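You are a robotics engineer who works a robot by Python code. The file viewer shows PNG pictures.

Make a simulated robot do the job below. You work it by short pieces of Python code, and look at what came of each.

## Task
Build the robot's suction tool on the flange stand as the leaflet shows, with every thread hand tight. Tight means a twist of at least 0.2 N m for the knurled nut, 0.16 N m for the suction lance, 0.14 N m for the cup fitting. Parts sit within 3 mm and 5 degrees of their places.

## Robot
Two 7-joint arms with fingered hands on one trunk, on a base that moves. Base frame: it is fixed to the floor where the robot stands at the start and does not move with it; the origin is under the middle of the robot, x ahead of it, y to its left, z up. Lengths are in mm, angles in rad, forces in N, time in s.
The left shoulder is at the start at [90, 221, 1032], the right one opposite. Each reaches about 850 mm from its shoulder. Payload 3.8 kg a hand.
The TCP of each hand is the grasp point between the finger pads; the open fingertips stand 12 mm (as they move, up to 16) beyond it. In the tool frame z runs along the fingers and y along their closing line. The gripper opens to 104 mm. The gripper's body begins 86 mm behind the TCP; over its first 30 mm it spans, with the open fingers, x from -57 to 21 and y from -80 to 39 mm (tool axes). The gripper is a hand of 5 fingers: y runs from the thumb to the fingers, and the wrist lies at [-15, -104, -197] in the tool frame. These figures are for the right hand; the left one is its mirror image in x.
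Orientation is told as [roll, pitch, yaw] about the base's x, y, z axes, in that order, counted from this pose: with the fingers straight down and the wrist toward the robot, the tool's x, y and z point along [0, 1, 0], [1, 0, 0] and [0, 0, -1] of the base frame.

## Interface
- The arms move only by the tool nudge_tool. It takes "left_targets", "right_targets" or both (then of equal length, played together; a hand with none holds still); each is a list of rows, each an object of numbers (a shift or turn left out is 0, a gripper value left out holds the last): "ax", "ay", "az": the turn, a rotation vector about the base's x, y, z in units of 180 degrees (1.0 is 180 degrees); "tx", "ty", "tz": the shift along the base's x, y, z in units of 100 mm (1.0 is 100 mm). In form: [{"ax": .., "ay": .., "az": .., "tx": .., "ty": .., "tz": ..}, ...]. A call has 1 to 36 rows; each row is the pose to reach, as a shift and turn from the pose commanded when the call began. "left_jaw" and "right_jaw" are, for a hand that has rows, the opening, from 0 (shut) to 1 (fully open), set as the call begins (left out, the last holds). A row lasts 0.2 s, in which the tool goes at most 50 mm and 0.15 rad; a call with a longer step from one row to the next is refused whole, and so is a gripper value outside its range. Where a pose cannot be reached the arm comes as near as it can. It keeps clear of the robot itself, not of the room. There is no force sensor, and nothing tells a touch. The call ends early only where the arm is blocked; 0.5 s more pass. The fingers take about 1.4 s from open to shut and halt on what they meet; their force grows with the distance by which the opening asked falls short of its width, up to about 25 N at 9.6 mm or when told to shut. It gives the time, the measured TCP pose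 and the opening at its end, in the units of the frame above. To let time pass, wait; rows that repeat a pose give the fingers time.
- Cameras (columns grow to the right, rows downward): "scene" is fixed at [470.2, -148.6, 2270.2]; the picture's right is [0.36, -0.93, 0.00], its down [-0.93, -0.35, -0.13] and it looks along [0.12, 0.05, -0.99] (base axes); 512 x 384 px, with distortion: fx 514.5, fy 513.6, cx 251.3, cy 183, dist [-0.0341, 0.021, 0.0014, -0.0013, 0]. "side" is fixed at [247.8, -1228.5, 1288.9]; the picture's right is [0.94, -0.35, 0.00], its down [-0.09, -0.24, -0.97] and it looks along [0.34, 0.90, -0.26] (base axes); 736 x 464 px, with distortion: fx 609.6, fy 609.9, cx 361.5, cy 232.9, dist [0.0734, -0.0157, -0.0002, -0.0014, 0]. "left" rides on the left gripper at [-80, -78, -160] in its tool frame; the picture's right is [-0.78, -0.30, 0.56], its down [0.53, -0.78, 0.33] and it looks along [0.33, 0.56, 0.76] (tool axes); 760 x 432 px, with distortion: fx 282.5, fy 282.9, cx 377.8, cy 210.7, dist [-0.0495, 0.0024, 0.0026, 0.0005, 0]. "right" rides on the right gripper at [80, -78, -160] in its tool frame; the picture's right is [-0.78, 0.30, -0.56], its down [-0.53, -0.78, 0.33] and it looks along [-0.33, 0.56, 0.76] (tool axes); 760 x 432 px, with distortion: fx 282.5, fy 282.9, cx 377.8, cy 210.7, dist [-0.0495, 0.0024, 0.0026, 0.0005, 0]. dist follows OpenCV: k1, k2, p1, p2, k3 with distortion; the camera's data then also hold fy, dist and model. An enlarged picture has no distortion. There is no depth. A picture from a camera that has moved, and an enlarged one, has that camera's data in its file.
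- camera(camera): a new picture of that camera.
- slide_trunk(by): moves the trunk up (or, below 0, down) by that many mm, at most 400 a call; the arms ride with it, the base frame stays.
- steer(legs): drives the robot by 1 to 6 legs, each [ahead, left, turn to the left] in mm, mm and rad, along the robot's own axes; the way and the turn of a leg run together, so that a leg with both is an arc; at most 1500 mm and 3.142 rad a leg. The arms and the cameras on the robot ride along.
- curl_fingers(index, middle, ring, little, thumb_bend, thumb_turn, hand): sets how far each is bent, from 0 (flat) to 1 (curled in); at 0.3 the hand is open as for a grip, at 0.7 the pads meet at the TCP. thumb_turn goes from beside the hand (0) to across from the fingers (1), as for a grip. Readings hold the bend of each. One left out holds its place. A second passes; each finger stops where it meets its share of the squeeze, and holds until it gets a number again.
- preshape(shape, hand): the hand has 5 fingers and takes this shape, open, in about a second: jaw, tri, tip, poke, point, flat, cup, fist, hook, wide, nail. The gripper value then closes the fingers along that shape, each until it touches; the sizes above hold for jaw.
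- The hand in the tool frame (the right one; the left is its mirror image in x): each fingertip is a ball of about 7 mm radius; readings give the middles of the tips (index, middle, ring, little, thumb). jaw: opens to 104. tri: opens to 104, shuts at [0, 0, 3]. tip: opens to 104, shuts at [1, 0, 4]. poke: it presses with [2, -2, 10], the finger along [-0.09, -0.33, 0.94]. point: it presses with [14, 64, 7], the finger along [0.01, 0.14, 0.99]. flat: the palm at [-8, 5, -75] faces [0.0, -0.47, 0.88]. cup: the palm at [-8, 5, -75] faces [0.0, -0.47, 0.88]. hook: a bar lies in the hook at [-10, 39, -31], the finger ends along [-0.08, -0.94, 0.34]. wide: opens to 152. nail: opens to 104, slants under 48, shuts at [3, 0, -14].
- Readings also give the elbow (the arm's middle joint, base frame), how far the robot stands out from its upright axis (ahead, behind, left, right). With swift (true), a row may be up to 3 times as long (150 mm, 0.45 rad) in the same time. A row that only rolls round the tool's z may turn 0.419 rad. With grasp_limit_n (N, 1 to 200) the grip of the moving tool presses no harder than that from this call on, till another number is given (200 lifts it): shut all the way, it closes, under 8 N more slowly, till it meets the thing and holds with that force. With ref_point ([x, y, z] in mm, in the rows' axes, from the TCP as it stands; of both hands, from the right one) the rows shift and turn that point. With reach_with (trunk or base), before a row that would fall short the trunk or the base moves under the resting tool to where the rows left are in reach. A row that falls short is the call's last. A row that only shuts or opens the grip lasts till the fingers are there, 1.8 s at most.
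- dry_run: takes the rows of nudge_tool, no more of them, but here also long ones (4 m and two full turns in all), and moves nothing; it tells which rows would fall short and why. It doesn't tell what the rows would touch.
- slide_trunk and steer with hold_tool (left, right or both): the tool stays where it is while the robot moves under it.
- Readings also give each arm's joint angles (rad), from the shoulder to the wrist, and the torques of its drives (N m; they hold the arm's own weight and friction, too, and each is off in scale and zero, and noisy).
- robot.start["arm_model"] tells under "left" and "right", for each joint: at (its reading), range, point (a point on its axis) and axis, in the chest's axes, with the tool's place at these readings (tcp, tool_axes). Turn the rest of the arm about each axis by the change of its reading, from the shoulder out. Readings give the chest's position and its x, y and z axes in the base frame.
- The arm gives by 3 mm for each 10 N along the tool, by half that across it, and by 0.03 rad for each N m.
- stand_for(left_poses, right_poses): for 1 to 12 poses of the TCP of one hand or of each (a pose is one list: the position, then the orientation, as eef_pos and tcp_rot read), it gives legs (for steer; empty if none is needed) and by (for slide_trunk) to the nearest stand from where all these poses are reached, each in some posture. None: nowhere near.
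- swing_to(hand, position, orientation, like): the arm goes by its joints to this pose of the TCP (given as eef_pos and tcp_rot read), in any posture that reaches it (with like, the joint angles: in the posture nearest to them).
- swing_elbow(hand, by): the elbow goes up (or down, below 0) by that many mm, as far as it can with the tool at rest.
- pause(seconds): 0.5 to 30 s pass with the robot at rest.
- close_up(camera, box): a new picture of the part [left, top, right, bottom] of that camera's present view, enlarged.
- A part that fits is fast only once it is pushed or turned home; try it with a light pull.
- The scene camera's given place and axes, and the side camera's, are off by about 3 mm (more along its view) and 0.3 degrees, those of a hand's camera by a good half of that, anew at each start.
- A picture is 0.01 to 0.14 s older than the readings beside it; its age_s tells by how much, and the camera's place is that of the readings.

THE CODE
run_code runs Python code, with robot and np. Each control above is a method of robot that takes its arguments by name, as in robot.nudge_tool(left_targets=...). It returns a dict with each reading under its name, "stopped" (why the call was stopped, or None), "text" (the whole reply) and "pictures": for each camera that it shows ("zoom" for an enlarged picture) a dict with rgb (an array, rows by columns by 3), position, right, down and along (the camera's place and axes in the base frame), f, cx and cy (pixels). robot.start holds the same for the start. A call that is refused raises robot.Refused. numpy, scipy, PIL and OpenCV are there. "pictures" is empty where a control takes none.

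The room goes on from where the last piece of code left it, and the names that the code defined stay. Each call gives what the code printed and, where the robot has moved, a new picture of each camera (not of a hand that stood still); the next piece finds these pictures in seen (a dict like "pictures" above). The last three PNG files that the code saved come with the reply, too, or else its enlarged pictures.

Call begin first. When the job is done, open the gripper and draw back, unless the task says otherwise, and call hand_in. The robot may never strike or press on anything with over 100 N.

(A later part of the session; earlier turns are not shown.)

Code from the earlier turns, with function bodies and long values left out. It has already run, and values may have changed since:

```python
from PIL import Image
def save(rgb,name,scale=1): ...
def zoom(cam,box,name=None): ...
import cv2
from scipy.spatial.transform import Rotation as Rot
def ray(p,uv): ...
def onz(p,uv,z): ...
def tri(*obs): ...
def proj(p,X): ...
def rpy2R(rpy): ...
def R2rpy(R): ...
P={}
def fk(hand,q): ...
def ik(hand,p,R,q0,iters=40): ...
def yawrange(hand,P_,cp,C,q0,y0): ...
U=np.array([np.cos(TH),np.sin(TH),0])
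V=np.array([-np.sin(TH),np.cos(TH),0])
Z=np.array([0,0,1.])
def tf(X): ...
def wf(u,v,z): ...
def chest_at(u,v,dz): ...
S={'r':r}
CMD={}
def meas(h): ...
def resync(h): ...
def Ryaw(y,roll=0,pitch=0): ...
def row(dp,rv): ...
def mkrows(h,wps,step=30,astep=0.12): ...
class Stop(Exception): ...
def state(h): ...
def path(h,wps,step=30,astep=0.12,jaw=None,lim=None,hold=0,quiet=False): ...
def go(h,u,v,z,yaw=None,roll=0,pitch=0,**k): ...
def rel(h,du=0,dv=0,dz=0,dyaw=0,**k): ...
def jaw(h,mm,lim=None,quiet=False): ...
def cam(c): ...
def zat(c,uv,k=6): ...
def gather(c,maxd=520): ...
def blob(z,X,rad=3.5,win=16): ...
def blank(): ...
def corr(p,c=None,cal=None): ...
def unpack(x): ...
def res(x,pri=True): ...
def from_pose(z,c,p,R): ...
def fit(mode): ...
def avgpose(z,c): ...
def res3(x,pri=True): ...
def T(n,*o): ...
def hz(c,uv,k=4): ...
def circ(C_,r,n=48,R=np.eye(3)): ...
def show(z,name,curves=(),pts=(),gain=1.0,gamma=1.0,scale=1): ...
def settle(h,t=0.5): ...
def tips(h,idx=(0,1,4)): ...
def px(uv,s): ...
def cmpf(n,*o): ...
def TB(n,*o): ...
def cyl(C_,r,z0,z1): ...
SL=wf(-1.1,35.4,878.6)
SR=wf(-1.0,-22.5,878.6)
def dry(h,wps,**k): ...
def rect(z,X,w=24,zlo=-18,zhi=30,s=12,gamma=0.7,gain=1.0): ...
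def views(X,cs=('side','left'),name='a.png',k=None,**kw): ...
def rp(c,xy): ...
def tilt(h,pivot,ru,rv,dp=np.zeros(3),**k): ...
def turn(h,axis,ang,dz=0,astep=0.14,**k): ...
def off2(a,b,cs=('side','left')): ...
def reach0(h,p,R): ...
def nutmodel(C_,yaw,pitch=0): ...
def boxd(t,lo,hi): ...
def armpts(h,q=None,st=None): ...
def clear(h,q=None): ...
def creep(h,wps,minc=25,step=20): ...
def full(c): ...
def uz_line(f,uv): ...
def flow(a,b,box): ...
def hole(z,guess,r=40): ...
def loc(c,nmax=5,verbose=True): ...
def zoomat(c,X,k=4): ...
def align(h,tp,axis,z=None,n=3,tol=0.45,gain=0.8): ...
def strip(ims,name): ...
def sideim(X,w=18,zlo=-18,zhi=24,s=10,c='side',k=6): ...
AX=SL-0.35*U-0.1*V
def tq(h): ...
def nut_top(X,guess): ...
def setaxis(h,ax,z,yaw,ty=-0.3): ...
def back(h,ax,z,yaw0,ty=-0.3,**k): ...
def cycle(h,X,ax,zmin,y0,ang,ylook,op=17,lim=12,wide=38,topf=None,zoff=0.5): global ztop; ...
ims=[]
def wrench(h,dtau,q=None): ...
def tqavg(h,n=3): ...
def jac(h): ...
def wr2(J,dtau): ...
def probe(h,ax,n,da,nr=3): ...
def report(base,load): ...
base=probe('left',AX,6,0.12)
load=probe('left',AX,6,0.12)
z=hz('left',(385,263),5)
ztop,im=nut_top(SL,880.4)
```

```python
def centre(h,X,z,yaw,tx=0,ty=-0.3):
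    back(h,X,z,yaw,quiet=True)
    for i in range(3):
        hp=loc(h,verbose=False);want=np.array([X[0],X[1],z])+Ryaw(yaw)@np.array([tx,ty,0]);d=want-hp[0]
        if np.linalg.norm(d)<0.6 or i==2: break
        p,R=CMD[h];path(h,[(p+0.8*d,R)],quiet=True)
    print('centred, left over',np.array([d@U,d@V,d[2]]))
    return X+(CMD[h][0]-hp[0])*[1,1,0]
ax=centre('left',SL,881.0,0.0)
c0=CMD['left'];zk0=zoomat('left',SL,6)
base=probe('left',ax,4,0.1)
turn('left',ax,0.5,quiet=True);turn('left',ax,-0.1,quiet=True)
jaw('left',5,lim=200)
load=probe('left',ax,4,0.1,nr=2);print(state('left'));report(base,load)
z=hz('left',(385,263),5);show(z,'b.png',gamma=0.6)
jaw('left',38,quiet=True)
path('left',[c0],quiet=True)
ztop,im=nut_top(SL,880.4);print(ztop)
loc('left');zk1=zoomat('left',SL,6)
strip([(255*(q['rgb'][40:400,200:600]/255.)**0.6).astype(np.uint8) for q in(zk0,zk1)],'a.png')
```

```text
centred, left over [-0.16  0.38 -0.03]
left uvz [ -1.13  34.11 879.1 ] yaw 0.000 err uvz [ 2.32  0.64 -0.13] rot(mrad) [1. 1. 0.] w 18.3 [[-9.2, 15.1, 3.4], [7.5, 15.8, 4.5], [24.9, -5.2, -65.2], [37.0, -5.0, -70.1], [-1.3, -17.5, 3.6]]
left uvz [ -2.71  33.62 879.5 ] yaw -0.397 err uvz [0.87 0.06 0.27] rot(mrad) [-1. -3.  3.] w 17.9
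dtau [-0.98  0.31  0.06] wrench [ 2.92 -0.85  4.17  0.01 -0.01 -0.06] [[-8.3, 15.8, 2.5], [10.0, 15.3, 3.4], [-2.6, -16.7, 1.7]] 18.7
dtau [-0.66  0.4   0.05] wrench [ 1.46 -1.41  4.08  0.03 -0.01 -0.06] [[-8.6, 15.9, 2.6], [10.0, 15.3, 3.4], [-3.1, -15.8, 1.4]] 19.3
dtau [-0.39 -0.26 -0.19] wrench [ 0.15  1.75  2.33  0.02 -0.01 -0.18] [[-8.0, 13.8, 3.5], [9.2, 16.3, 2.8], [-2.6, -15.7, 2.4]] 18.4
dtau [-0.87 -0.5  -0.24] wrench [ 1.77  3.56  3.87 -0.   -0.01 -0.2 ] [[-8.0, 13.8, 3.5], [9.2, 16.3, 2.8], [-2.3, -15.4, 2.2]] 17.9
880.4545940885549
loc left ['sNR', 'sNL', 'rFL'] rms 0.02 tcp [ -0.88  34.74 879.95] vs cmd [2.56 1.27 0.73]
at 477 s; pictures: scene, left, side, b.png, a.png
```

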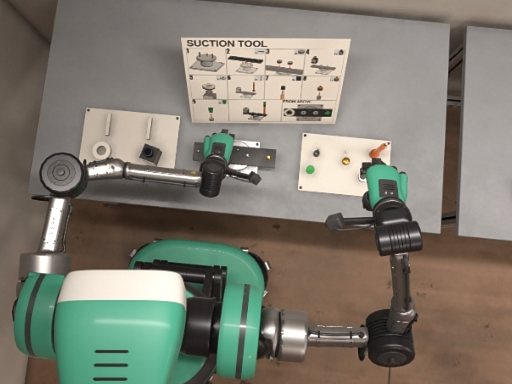

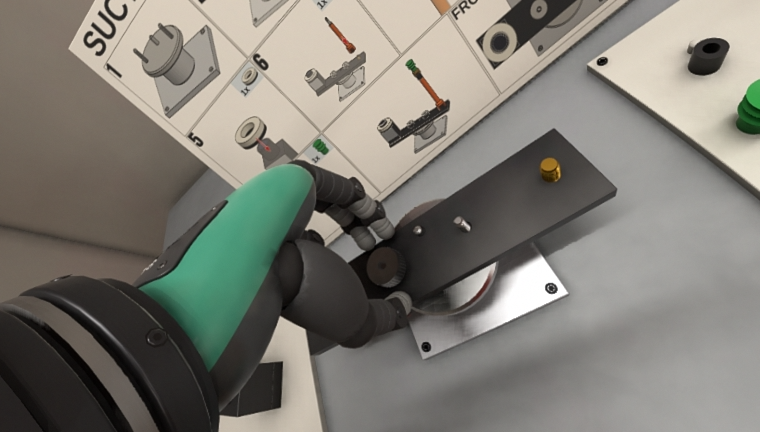

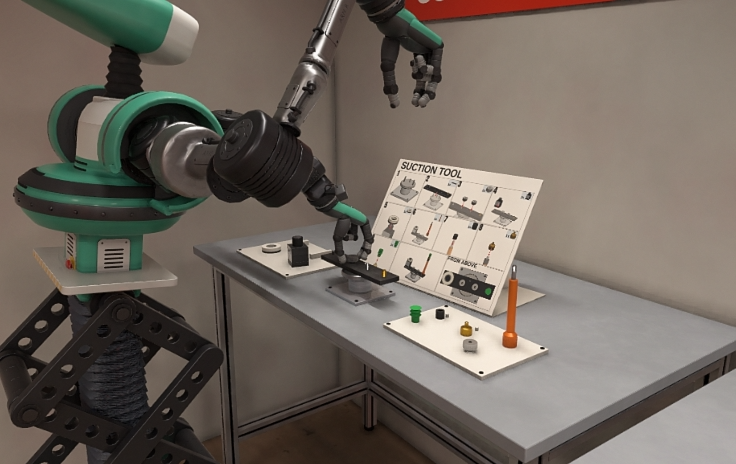

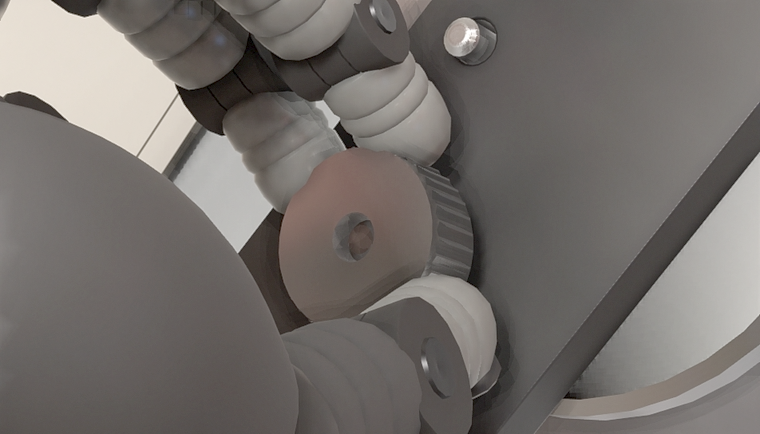

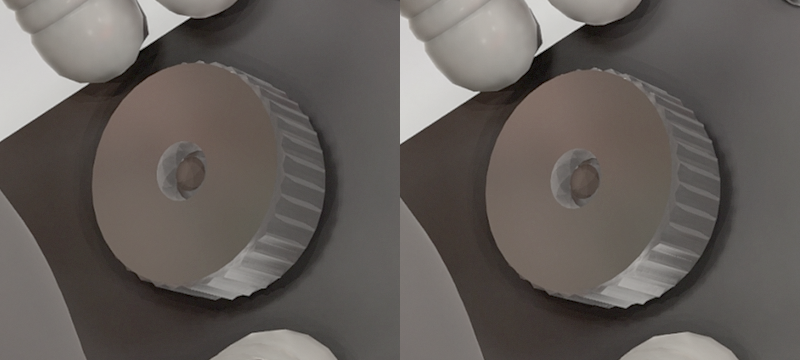

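```python
def unwrap(z,X,r,z0,z1,span=75,ac=None):
    d=z['position']-X;a0=np.degrees(np.arctan2(d[1],d[0])) if ac is None else ac
    a=np.radians(np.round(a0)+np.arange(-span*6,span*6)/6);zz=np.linspace(z1,z0,80)
    G=np.stack([X[0]+r*np.cos(a)[None]+0*zz[:,None],X[1]+r*np.sin(a)[None]+0*zz[:,None],zz[:,None]+0*a[None]],-1)-z['position']
    dd=G@z['along'];mx=z['cx']+z['f']*(G@z['right'])/dd;my=z['cy']+z['f']*(G@z['down'])/dd
    im=cv2.remap(z['rgb'],mx.astype(np.float32),my.astype(np.float32),cv2.INTER_CUBIC)
    return im,np.degrees(a)
def phase(im,a,Ns=(20,24,28,30,32,36,40)):
    g=im[15:65].astype(float).mean((0,2));g=np.log(g+5);g=g-cv2.GaussianBlur(g[None],(0,0),40)[0];w=np.hanning(len(g))
    return {N:(round(abs((g*w*np.exp(-1j*N*np.radians(a))).sum()),1),round(-np.degrees(np.angle((g*w*np.exp(-1j*N*np.radians(a))).sum()))/N,1)) for N in Ns}
rows=[]
for q in(zk0,zk1):
    im,a=unwrap(q,SL,13,869.5,880.5,ac=-121);rows.append((255*(im/255.)**0.5).astype(np.uint8));print(phase(im,a,range(24,40)))
Image.fromarray(np.vstack(rows)).save('a.png')
```

```text
{24: (np.float64(1.2), np.float64(-0.2)), 25: (np.float64(2.5), np.float64(-5.2)), 26: (np.float64(3.9), np.float64(4.0)), 27: (np.float64(5.1), np.float64(-1.0)), 28: (np.float64(5.7), np.float64(-6.1)), 29: (np.float64(6.3), np.float64(1.3)), 30: (np.float64(7.5), np.float64(-3.9)), 31: (np.float64(9.4), np.float64(3.0)), 32: (np.float64(12.2), np.float64(-1.6)), 33: (np.float64(16.5), np.float64(5.2)), 34: (np.float64(21.6), np.float64(1.4)), 35: (np.float64(26.3), np.float64(-2.0)), 36: (np.float64(28.8), np.float64(4.9)), 37: (np.float64(26.8), np.float64(1.7)), 38: (np.float64(19.7), np.float64(-1.4)), 39: (np.float64(9.9), np.float64(-4.2))}
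{24: (np.float64(3.2), np.float64(0.1)), 25: (np.float64(4.7), np.float64(-5.6)), 26: (np.float64(6.3), np.float64(3.2)), 27: (np.float64(7.8), np.float64(-2.0)), 28: (np.float64(9.0), np.float64(5.8)), 29: (np.float64(10.3), np.float64(0.6)), 30: (np.float64(11.6), np.float64(-4.3)), 31: (np.float64(13.2), np.float64(2.6)), 32: (np.float64(16.0), np.float64(-2.0)), 33: (np.float64(20.2), np.float64(4.9)), 34: (np.float64(24.6), np.float64(1.1)), 35: (np.float64(27.8), np.float64(-2.2)), 36: (np.float64(28.6), np.float64(4.7)), 37: (np.float64(25.3), np.float64(1.5)), 38: (np.float64(17.6), np.float64(-1.5)), 39: (np.float64(7.4), np.float64(-4.6))}
at 477 s; pictures: a.png
```

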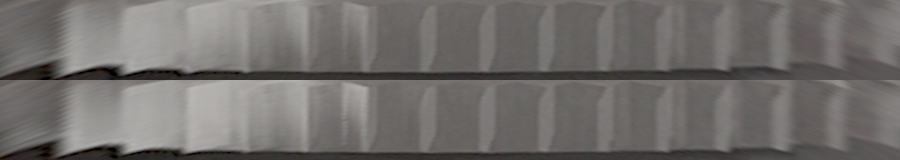

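```python
def knurl(h,X,r,z0,z1,N=36):
    loc(h,verbose=False);z=zoomat(h,np.array([X[0],X[1],(z0+z1)/2]),6);im,a=unwrap(z,X,r,z0,z1);return phase(im,a,[N])[N],im
def probe(h,ax,n,da,nr=3,guard=None):
    out=[]
    for i in range(n):
        turn(h,ax,-da,quiet=True,astep=0.1);ft=[S['r'][h+'_fingertips'][k] for k in(0,1,4)]
        out.append((tqavg(h,nr),jac(h),ft,S['r'][h+'_grip_width']))
        if guard and S['r'][h+'_grip_width']<guard: break
    return out
ax=centre('left',SL,880.5,0.0)
c0=CMD['left']
turn('left',ax,0.5,quiet=True);turn('left',ax,-0.1,quiet=True)
base=probe('left',ax,8,0.1,nr=4)
turn('left',ax,0.9,quiet=True);turn('left',ax,-0.1,quiet=True)
jaw('left',0,lim=200)
load=probe('left',ax,8,0.1,nr=3,guard=12);print(state('left'));report(base,load)
z=hz('left',(385,263),5);show(z,'b.png',gamma=0.6)
jaw('left',38,quiet=True)
path('left',[c0],quiet=True)
print(knurl('left',SL,13,869.5,880.5)[0],nut_top(SL,880.4)[0])
```

```text
centred, left over [ 0.34 -0.26 -0.16]
left uvz [ -3.04  36.2  879.8 ] yaw 0.402 err uvz [1.25 1.74 0.54] rot(mrad) [-1. -3.  2.] w 19.2 [[-9.4, 16.7, 4.7], [8.7, 15.3, 3.5], [24.6, -7.3, -60.6], [34.3, -7.7, -64.4], [-0.7, -17.0, 3.0]]
left uvz [  4.58  39.8  883.1 ] yaw -0.095 err uvz [8.79 5.02 3.84] rot(mrad) [  6. -13.   5.] w 2.1
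dtau [-0.57  0.79  0.07] wrench [ 2.72 -2.77  1.21 -0.   -0.01 -0.11] [[-10.7, 15.8, 4.3], [10.6, 13.0, 2.8], [-0.2, -16.4, 3.0]] 15.5
dtau [-0.64  1.21  0.11] wrench [ 3.43 -4.49  1.58 -0.01  0.01 -0.15] [[-11.2, 17.8, 4.1], [7.5, 12.7, 3.2], [-2.7, -16.1, 2.8]] 16.2
dtau [-0.68  1.18  0.04] wrench [ 3.22 -4.21  2.05 -0.    0.   -0.22] [[-7.2, 17.0, 3.8], [9.5, 13.0, 3.5], [-3.0, -15.6, 2.8]] 16.0
dtau [-0.52  1.46  0.03] wrench [ 3.35 -5.29  0.86 -0.01  0.01 -0.27] [[-7.2, 17.0, 3.8], [10.8, 11.3, 2.9], [-2.2, -17.3, 2.8]] 15.4
dtau [ 2.28  1.   -0.02] wrench [-9.23 -5.87 -2.28 -0.01  0.02 -0.03] [[-9.2, 11.2, 2.8], [8.4, 8.8, 1.6], [10.9, 2.1, -4.8]] 2.1
(np.float64(28.9), np.float64(-4.7)) 880.440328851821
at 507 s; pictures: scene, side, b.png
```

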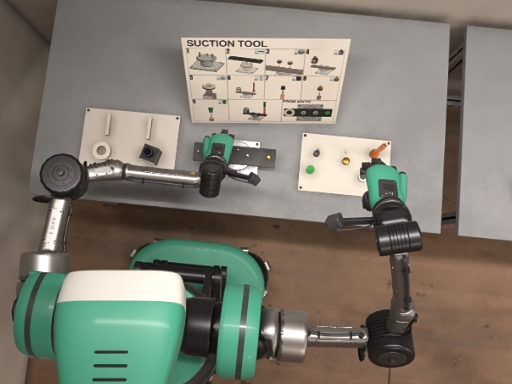

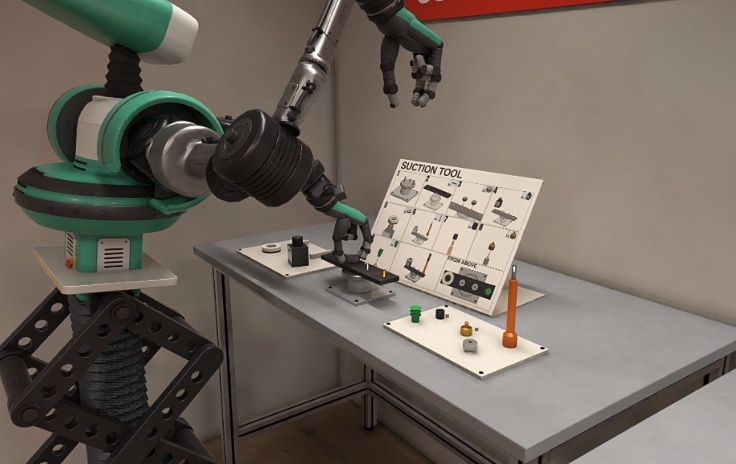

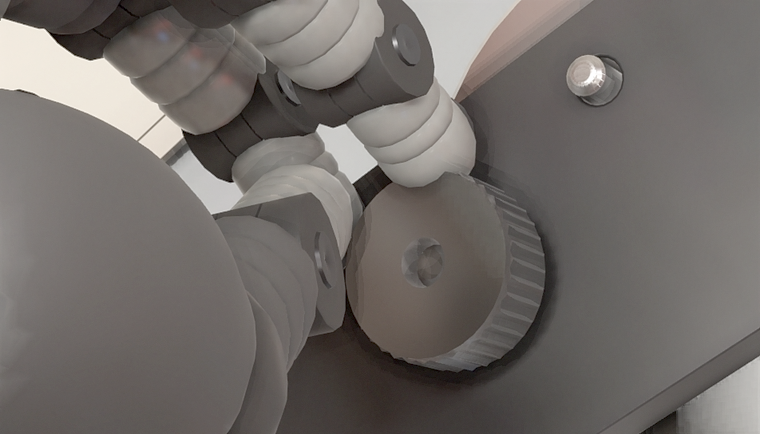

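```python
rel('left',dz=60,step=15,quiet=True)
path('left',[(wf(-80,170,960),Ryaw(-0.5)),(wf(-120,200,880),Ryaw(-0.8))],jaw=0.25,hold=1);print(clear('left'))
N2=P['nut2'];t=tf(N2)
wp=[(wf(t[0]-10,t[1]+10,1040),Ryaw(-1.2))]
dry('right',wp+[(wf(t[0],t[1],823),Ryaw(-1.2))])
path('right',wp,jaw=44/104,hold=1);print(clear('right'),S['r']['right_joint angles'])
```

```text
left uvz [-117.46  200.75  880.2 ] yaw -0.801 err uvz [2.54 0.75 0.2 ] rot(mrad) [-2. -5. -1.] w 24.4
sh [-429.  372. 1157.] el [-252.  605. 1132.] wr [-181.  288. 1077.] {'upper': 179, 'elbow': 159, 'fore': 194, 'wrist': 222, 'hand': 30, 'cam': 218}
every row is in reach
right fingertips at the last pose, as now bent (base frame): [[790.0, -384.0, 820.0], [776.0, -394.0, 820.0], [744.0, -378.0, 879.0], [733.0, -383.0, 885.0], [753.0, -348.0, 821.0]]
right uvz [ -37.03 -345.63 1041.5 ] yaw -1.195 err uvz [-4.8   0.19  1.5 ] rot(mrad) [-5.  4.  5.] w 44.4
sh [-429.  -70. 1157.] el [-391. -361. 1169.] wr [ -88. -253. 1238.] {'upper': 378, 'elbow': 358, 'fore': 370, 'wrist': 383, 'hand': 191, 'cam': 370} [-0.93, 1.609, 1.288, 1.958, 1.012, -1.772, 1.491]
at 513 s; pictures: scene, right, left, side
```

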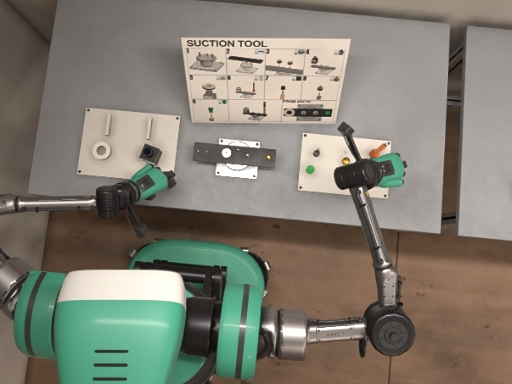

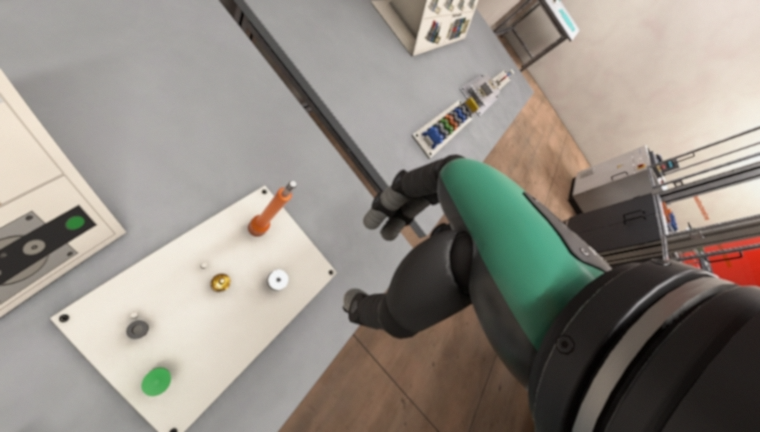

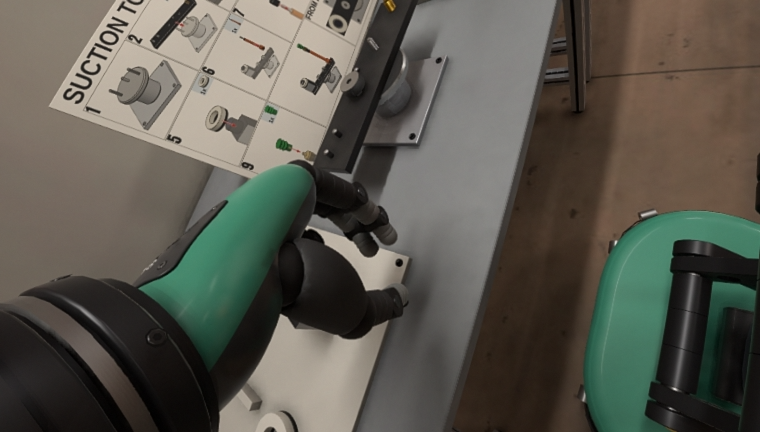

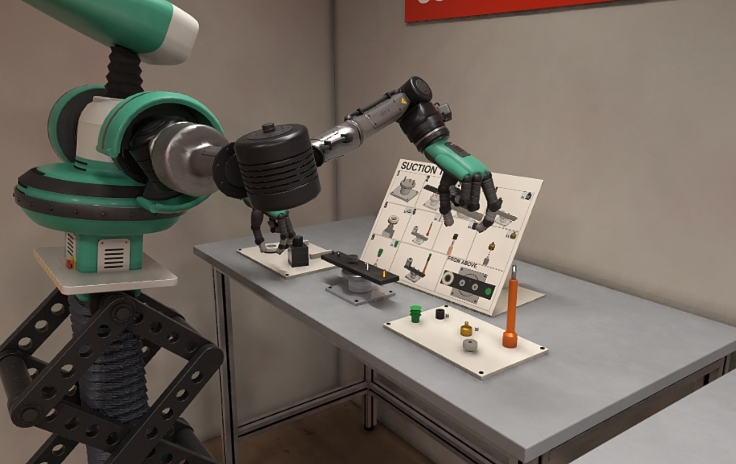

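```python
p,R=CMD['right'];CMD['right']=(p-3.0*U+0.8*Z,R)
go('right',t[0]-3,t[1],960,-1.2,step=20)
go('right',t[0]-1,t[1],860,-1.2,step=15,hold=1)
hp=loc('right')
z=zoomat('scene',wf(10,-360,900),5);show(z,'a.png',scale=1.5)
z=zoomat('right',N2,3);show(z,'b.png',cyl(N2,13,813,823.7),tips('right'),gamma=0.8)
```

```text
right uvz [ -23.56 -353.99  961.3 ] yaw -1.194 err uvz [1.66 1.83 1.3 ] rot(mrad) [-6.  6.  6.] w 44.4
right uvz [ -21.08 -355.92  861.3 ] yaw -1.195 err uvz [ 2.14 -0.1   1.3 ] rot(mrad) [-4.  3.  5.] w 44.4
loc right ['rFR'] rms 0.02 tcp [ -20.95 -355.73  861.64] vs cmd [2.28 0.09 1.64]
at 517 s; pictures: scene, right, side, a.png, b.png
```

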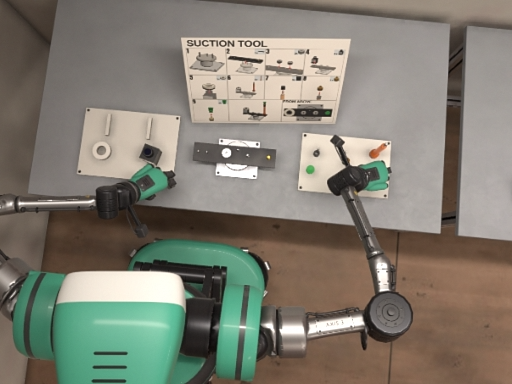

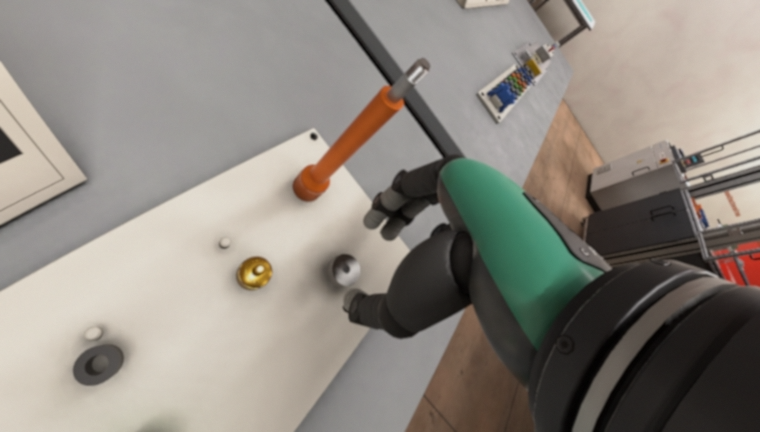

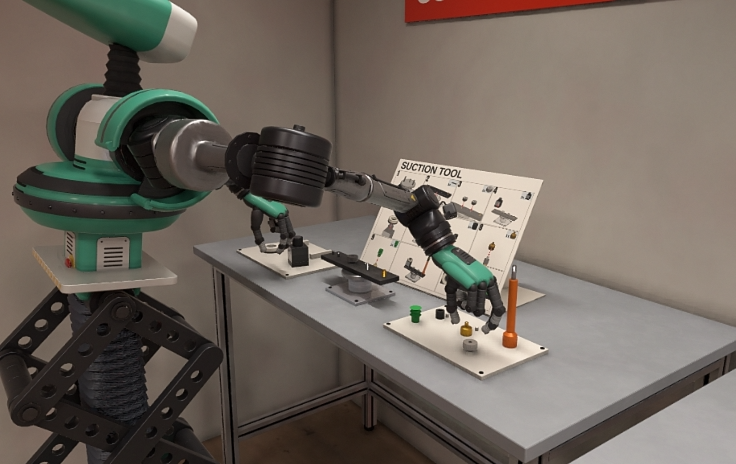

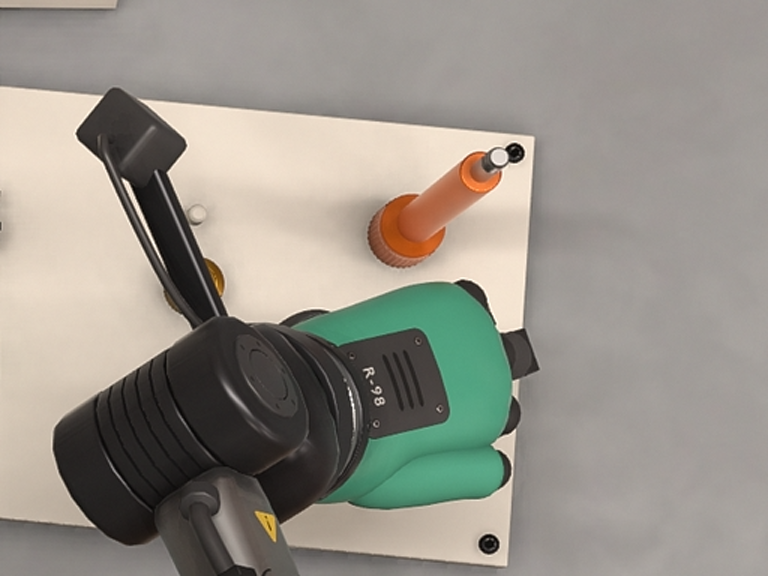

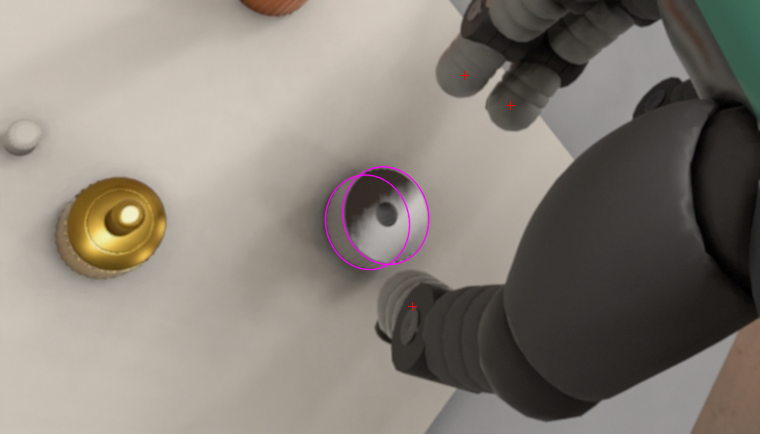

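```python
p,R=CMD['right'];CMD['right']=(p+1.8*U+0.3*V+1.3*Z,R)
go('right',t[0],t[1],823.3,-1.2,step=7,hold=2)
hp=loc('right')
d=wf(t[0],t[1],823.3)-hp[0]
if np.linalg.norm(d)>1.0:
    p,R=CMD['right'];path('right',[(p+0.8*d,R)],hold=1);hp=loc('right')
jaw('right',32,lim=7)
jaw('right',19,lim=7)
rel('right',dz=4,step=1.5,hold=1)
z0=hz('right',(372,263),6)
S['r']=robot.pause(seconds=4);print(S['r']['right_fingertips'])
z1=hz('right',(372,263),6)
strip([(255*(q['rgb'][:,150:600]/255.)**0.7).astype(np.uint8) for q in(z0,z1)],'a.png')
```

```text
right uvz [ -24.51 -355.91  822.1 ] yaw -1.194 err uvz [-2.28 -0.09 -1.2 ] rot(mrad) [-6.  5.  6.] w 44.4
loc right ['rFR'] rms 0.02 tcp [ -23.27 -355.79  822.12] vs cmd [-1.04  0.03 -1.18]
right uvz [ -22.04 -354.1   822.4 ] yaw -1.196 err uvz [-0.64  1.75 -1.84] rot(mrad) [-5.  4.  4.] w 44.4
loc right ['rFR'] rms 0.03 tcp [ -22.35 -355.24  823.24] vs cmd [-0.95  0.61 -1.  ]
right uvz [ -21.91 -354.03  822.4 ] yaw -1.196 err uvz [-0.52  1.82 -1.84] rot(mrad) [-5.  4.  4.] w 32.9 [[8.7, 22.6, 4.1], [-9.0, 21.7, 4.4], [-25.2, -7.6, -55.6], [-36.3, -7.3, -62.0], [-0.3, -23.0, 3.1]]
right uvz [ -21.94 -354.13  822.4 ] yaw -1.196 err uvz [-0.55  1.72 -1.84] rot(mrad) [-5.  4.  4.] w 22.5 [[7.7, 17.4, 3.0], [-9.4, 16.9, 3.6], [-26.0, -7.0, -61.4], [-36.2, -7.1, -66.4], [0.0, -18.4, 3.1]]
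right uvz [ -23.52 -356.49  827.7 ] yaw -1.196 err uvz [-2.13 -0.64 -0.54] rot(mrad) [-4.  3.  4.] w 22.0
[[7.9, 17.4, 3.5], [-9.5, 16.0, 4.0], [-25.0, -4.8, -64.4], [-37.4, -7.0, -68.3], [0.7, -19.0, 2.8]]
at 530 s; pictures: scene, right, side, a.png
```

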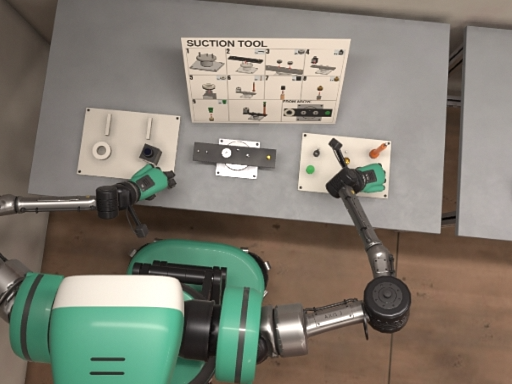

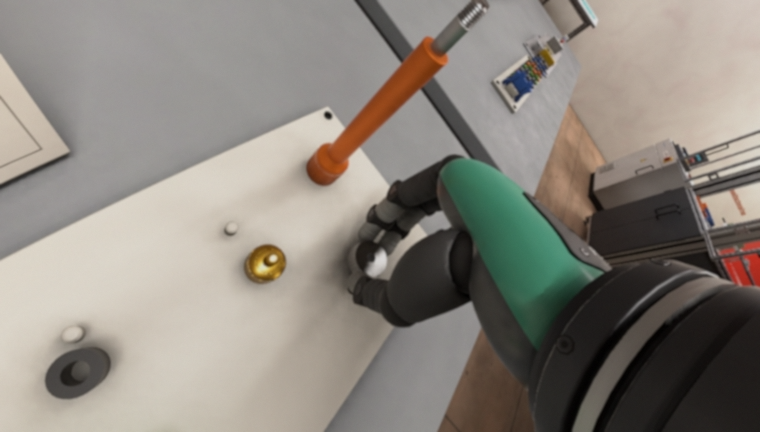

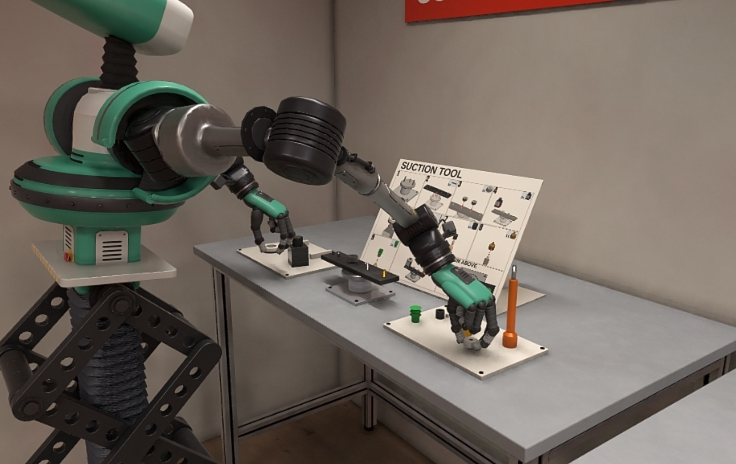

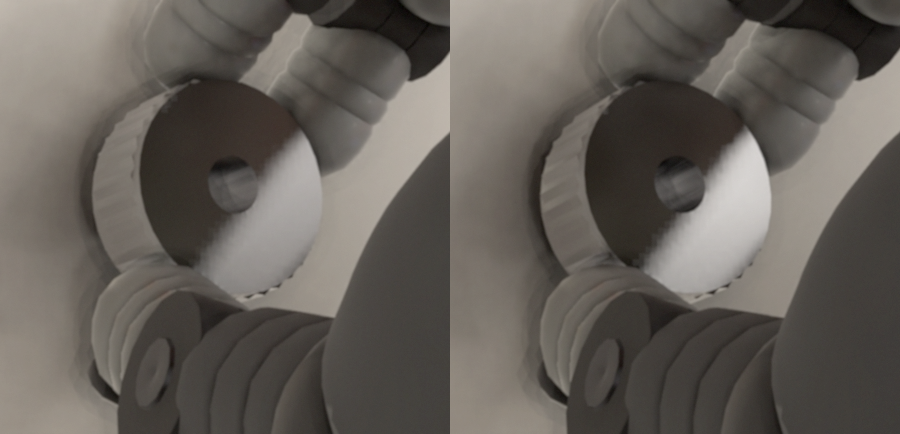

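```python
p,R=CMD['right'];CMD['right']=(p-1.0*U+0.3*V-0.8*Z,R)
path('right',[(wf(-26,-354,925),Ryaw(-1.2)),(wf(-20,-240,925),Ryaw(-0.9))],step=20)
go('right',-1.3,-22.5,925,0.3,step=20)
go('right',-1.3,-22.5,899,0.3,step=8,hold=2)
print(clear('right'),S['r']['right_joint angles'],S['r']['right_fingertips'])
hp=loc('right');loc('left')
views(SR)
```

```text
right uvz [ -19.14 -241.55  926.  ] yaw -0.901 err uvz [ 0.86 -1.55  1.  ] rot(mrad) [ 0.  3. -1.] w 21.2
right uvz [ -0.99 -22.44 926.  ] yaw 0.301 err uvz [0.31 0.06 1.  ] rot(mrad) [-4.  1.  1.] w 21.6
right uvz [ -1.6  -22.38 898.7 ] yaw 0.301 err uvz [-0.3   0.12 -0.3 ] rot(mrad) [-6.  0.  1.] w 21.3
sh [-436.  -71. 1178.] el [-268. -297. 1259.] wr [ -97.  -68. 1096.] {'upper': 404, 'elbow': 395, 'fore': 255, 'wrist': 240, 'hand': 48, 'cam': 228} [-0.892, 2.194, 0.663, 2.149, 0.918, -0.667, 1.216] [[7.9, 17.4, 3.5], [-9.5, 16.0, 4.0], [-24.8, -4.3, -65.0], [-36.9, -6.1, -70.7], [0.3, -17.7, 2.4]]
loc right ['sNL', 'sNR', 'lNR', 'lFR'] rms 0.01 tcp [ -1.24 -21.89 898.89] vs cmd [ 0.06  0.61 -0.11]
loc left ['lNR', 'sNL', 'sNR'] rms 0.02 tcp [-117.38  200.84  880.89] vs cmd [2.62 0.84 0.89]
at 537 s; pictures: scene, right, side, a.png
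```

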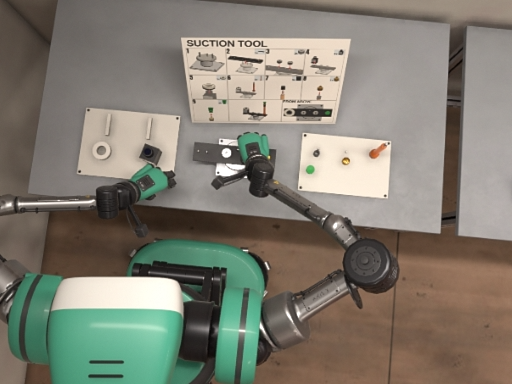

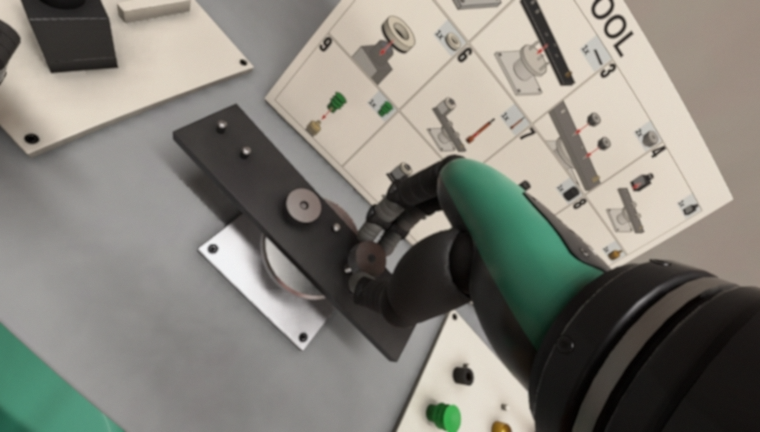

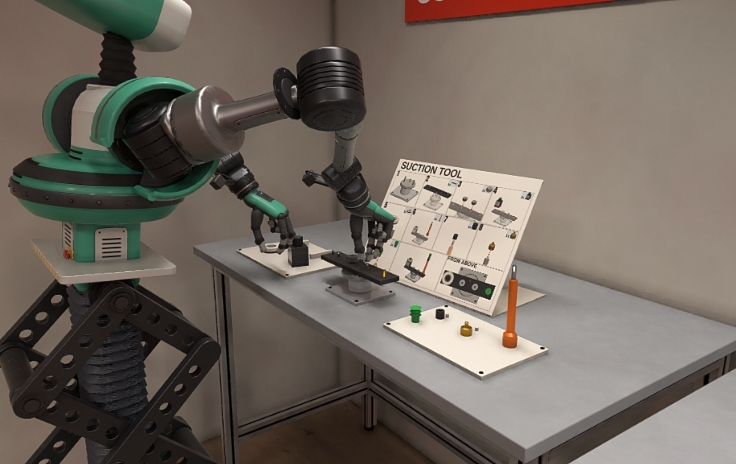

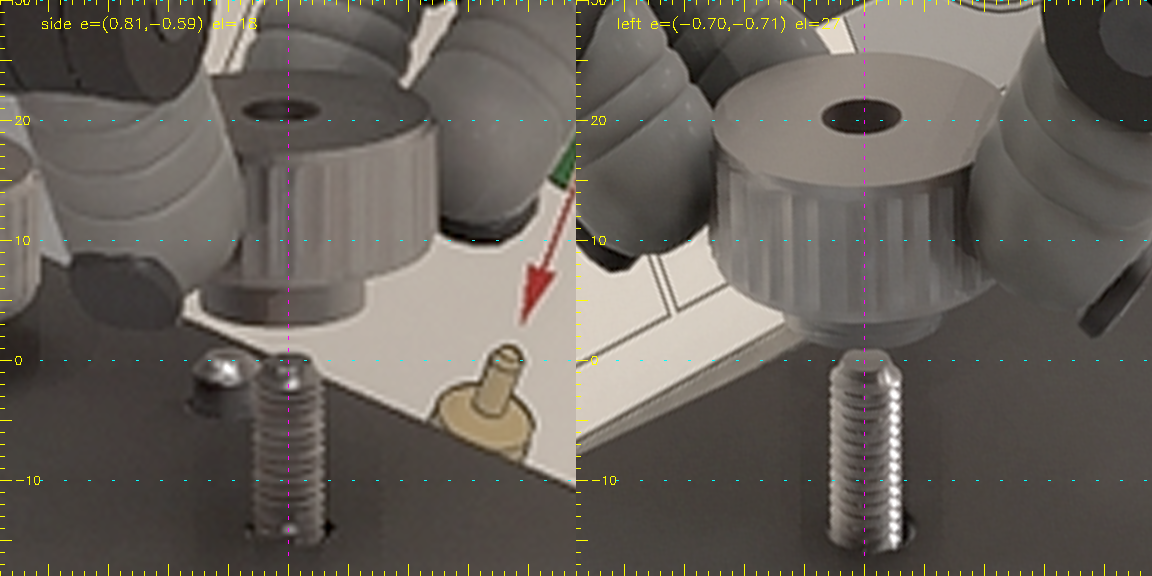

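```python
o=off2(-0.5,-0.25);print(o)
rel('right',du=-o[0],dv=-o[1],dz=-2.5,step=1.5,hold=1)
views(SR,name='a.png')
rel('right',dz=-5,step=1,hold=1)
views(SR,name='b.png')
```

```text
[-0.21  0.56]
right uvz [ -1.3  -23.18 896.  ] yaw 0.301 err uvz [-0.21 -0.13 -0.5 ] rot(mrad) [-4.  1.  1.] w 21.3
right uvz [ -2.2  -23.45 891.1 ] yaw 0.301 err uvz [-1.11 -0.4  -0.4 ] rot(mrad) [-4.  1.  1.] w 21.6
at 539 s; pictures: scene, right, side, a.png, b.png
```

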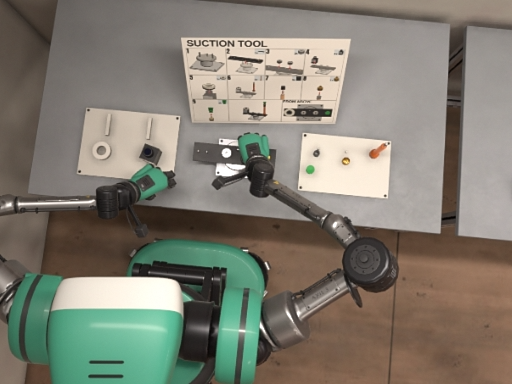

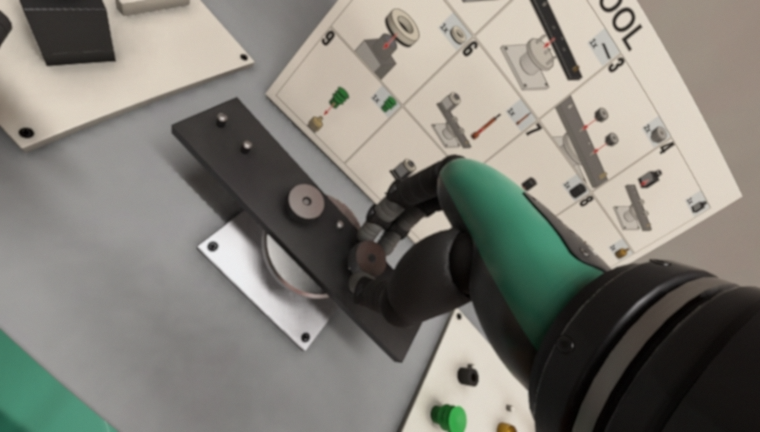

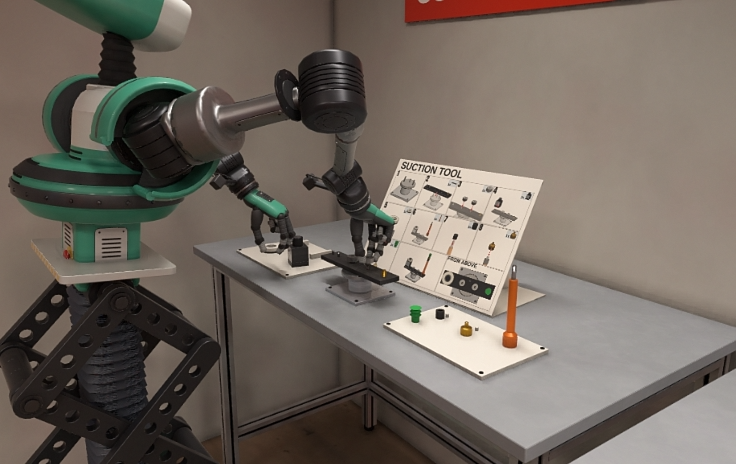

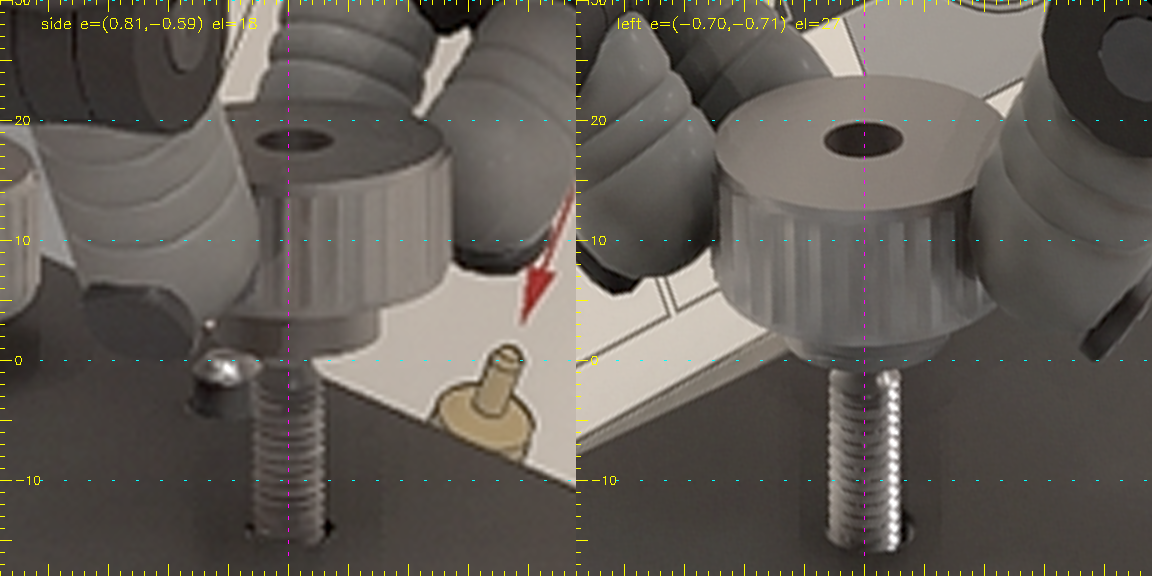

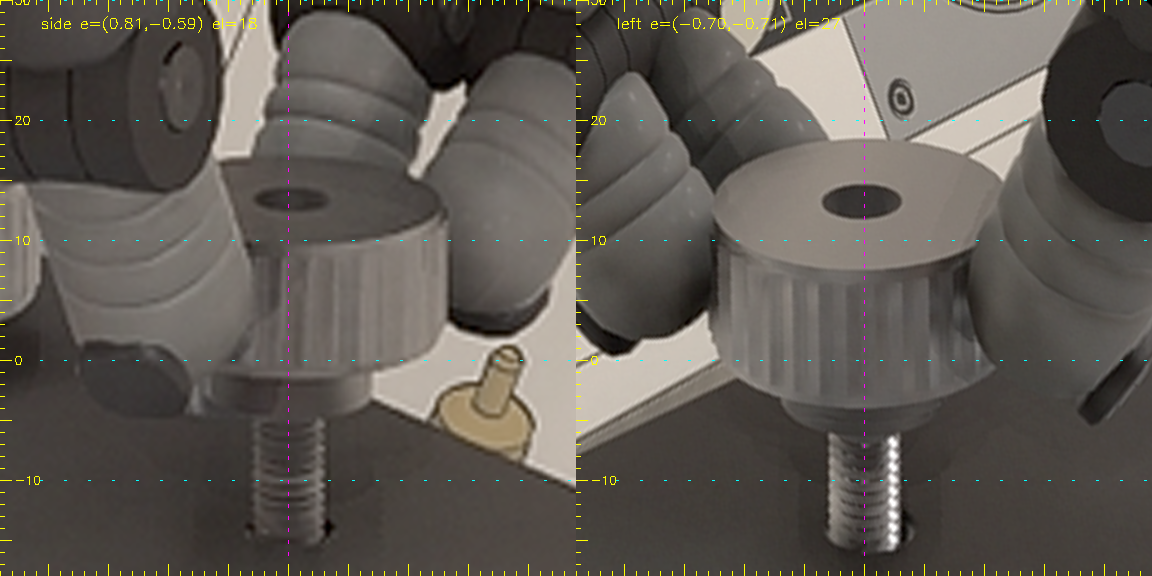

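```python
rel('right',dz=-8.3,step=1.2,hold=1)
views(SR,name='b.png')
AXR=SR+0.1*U-0.2*V
turn('right',AXR,-0.9,dz=-0.3,hold=1)
ztop=884.3;ims=[]
jaw('right',38,quiet=True)
p,R=CMD['right'];dry('right',[(p,Ryaw(0.8)),(p,Ryaw(2.2))],astep=0.14)
for i in range(3):
    im,d=cycle('right',SR,AXR,881.7,2.2,2.8,-0.1);ims.append(im[60:,20:340]);print(clear('right'),S['r']['right_joint angles'])
strip(ims[-4:],'a.png')
```

```text
right uvz [ -0.69 -23.25 883.1 ] yaw 0.301 err uvz [ 0.39 -0.19 -0.1 ] rot(mrad) [-4. -1.  1.] w 21.7
right uvz [ -1.   -22.85 882.8 ] yaw -0.601 err uvz [ 0.3  -0.08 -0.1 ] rot(mrad) [ 3.  2. -1.] w 21.8
every row is in reach
right fingertips at the last pose, as now bent (base frame): [[677.0, -33.0, 879.0], [688.0, -20.0, 879.0], [724.0, -27.0, 939.0], [732.0, -18.0, 947.0], [724.0, -59.0, 880.0]]
top before stroke 884.4 d 0.1 | right uvz [ -0.62 -24.1  883.1 ] yaw 0.713 err uvz [ 0.53 -1.57 -1.4 ] rot(mrad) [  10.   -6. 1313.] w 21.0 [ 0.    0.92 -0.06] [[9.7, 17.9, 3.3], [-9.2, 16.8, 4.2], [1.6, -17.5, 2.9]]
sh [-436.  -70. 1176.] el [-244. -224. 1335.] wr [ -72. -106. 1081.] {'upper': 409, 'elbow': 466, 'fore': 241, 'wrist': 226, 'hand': 34, 'cam': 214} [-0.649, 2.562, 0.209, 2.033, 2.588, 0.009, -0.517]
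top before stroke 883.68 d -0.72 | right uvz [ -1.66 -22.98 885.  ] yaw 0.720 err uvz [-0.51 -0.45  1.22] rot(mrad) [   8.  -11. 1320.] w 20.0 [-0.14  0.32 -0.17] [[8.4, 17.0, 4.0], [-9.0, 17.7, 3.7], [1.8, -17.0, 2.7]]
sh [-434.  -69. 1174.] el [-245. -226. 1335.] wr [ -72. -106. 1082.] {'upper': 407, 'elbow': 466, 'fore': 242, 'wrist': 227, 'hand': 35, 'cam': 215} [-0.639, 2.555, 0.209, 2.04, 2.386, 0.005, -0.325]
code73:8: RuntimeWarning: invalid value encountered in scalar divide
  y=(w*np.arange(y0-22,y0+22)).sum()/w.sum()
Traceback (most recent call last):
  File "code74", line 7, in cycle
    back(h,ax,max(ztop+zoff,zmin),y0,quiet=True)
    ~~~~^^^^^^^^^^^^^^^^^^^^^^^^^^^^^^^^^^^^^^^^
  File "code73", line 15, in back
    return path(h,[setaxis(h,ax,z,y+(yaw0-y)*i/n,ty) for i in range(1,n+1)],astep=0.16,**k)
  File "code14", line 25, in path
    rows=mkrows(h,wps,step,astep);rows+= [rows[-1]]*hold
  File "code14", line 14, in mkrows
    n=max(1,int(np.ceil(max(np.linalg.norm(pb-pa)/step,np.linalg.norm(rv)/astep))))
            ~~~^^^^^^^^^^^^^^^^^^^^^^^^^^^^^^^^^^^^^^^^^^^^^^^^^^^^^^^^^^^^^^^^^^^
ValueError: cannot convert float NaN to integer
at 567 s; pictures: scene, right, side, b.png
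```

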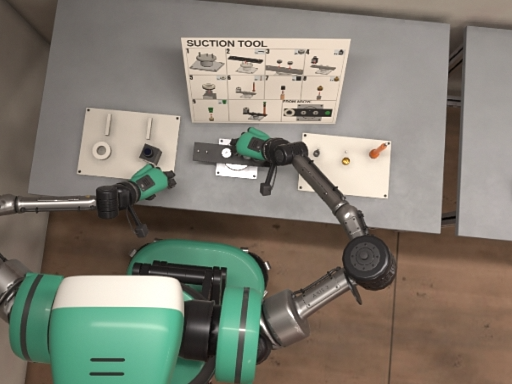

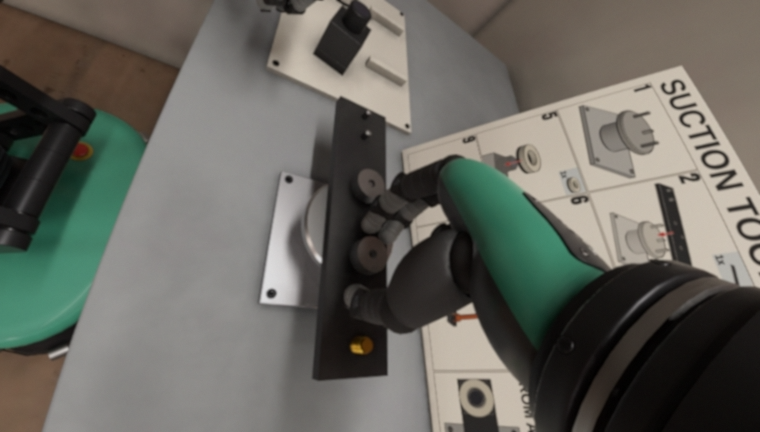

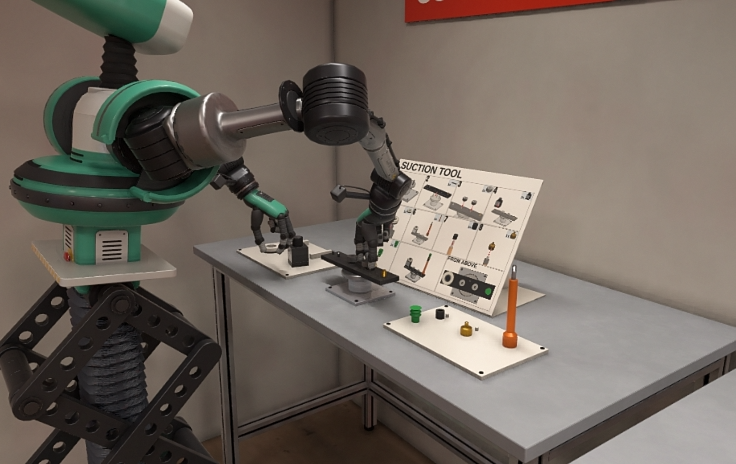

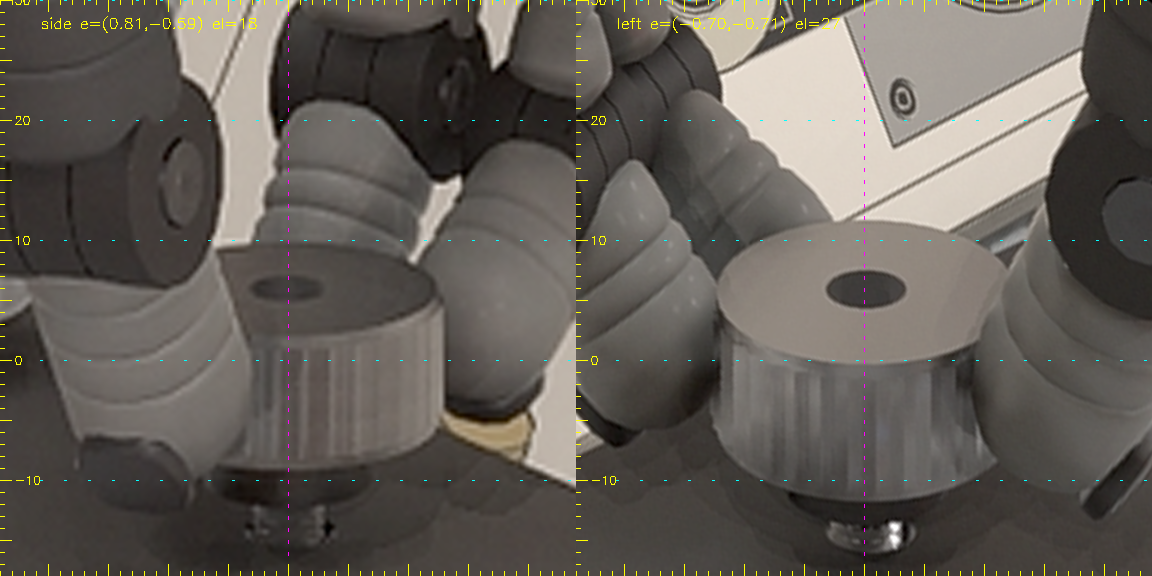

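```python
_path=path
def path(h,wps,**k):
    r=_path(h,wps,**k)
    p,R=meas(h)
    if np.linalg.norm(p-CMD[h][0])>k.get('tolp',12) or np.linalg.norm(Rot.from_matrix(R@CMD[h][1].T).as_rotvec())>0.06 or 'short' in r['text']:
        print('FELL SHORT',state(h),[l for l in r['text'].split('\n') if 'short' in l]);resync(h);raise Stop('short')
    return r
resync('right');print(state('right'),S['r']['right_joint angles'])
r=robot.swing_elbow(hand='right',by=-150);S['r']=r;print(r['stopped'],state('right'),clear('right'),r['right_joint angles'])
hp=loc('right');CMD['right']=((hp[0]+meas('right')[0])/2,hp[1])
back('right',AXR,884,0.3)
hp=loc('right');loc('left');print(clear('right'),S['r']['right_joint angles'])
views(SR)
print(tri((full('scene'),(181,38)),(full('side'),(401,159)))[0]-P['leafTL'])
```

```text
right uvz [ -3.81 -26.64 885.2 ] yaw 1.219 err uvz [0. 0. 0.] rot(mrad) [0. 0. 0.] w 36.8 [-0.981, 2.182, 0.705, 1.836, 2.325, -0.555, -0.93]
None right uvz [ -3.47 -25.8  885.6 ] yaw 1.217 err uvz [0.33 0.84 0.4 ] rot(mrad) [-2.  2. -2.] w 36.8 sh [-436.  -71. 1176.] el [-271. -311. 1210.] wr [ -26. -131. 1083.] {'upper': 368, 'elbow': 348, 'fore': 243, 'wrist': 228, 'hand': 36, 'cam': 216} [-1.155, 2.101, 0.929, 1.834, 2.126, -0.639, -0.81]
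loc right ['sNR', 'sNL', 'lNR', 'lFR'] rms 0.02 tcp [ -3.84 -25.73 885.41] vs cmd [-0.04  0.92  0.21]
right uvz [ -0.2 -23.7 883.3] yaw 0.298 err uvz [ 0.99 -0.91 -0.7 ] rot(mrad) [ 3.  2. -2.] w 36.8
loc right ['sNL', 'sNR', 'lNR', 'lFR'] rms 0.02 tcp [ -0.25 -22.52 884.03] vs cmd [0.94 0.27 0.03]
loc left ['lNR', 'sNL', 'sNR'] rms 0.02 tcp [-117.45  201.06  881.13] vs cmd [2.55 1.06 1.13]
sh [-435.  -70. 1175.] el [-263. -296. 1250.] wr [ -96.  -69. 1080.] {'upper': 397, 'elbow': 386, 'fore': 240, 'wrist': 225, 'hand': 32, 'cam': 213} [-0.925, 2.199, 0.661, 2.136, 0.871, -0.653, 1.253]
[-2.24  5.55  0.88]
at 569 s; pictures: scene, right, side, a.png
```

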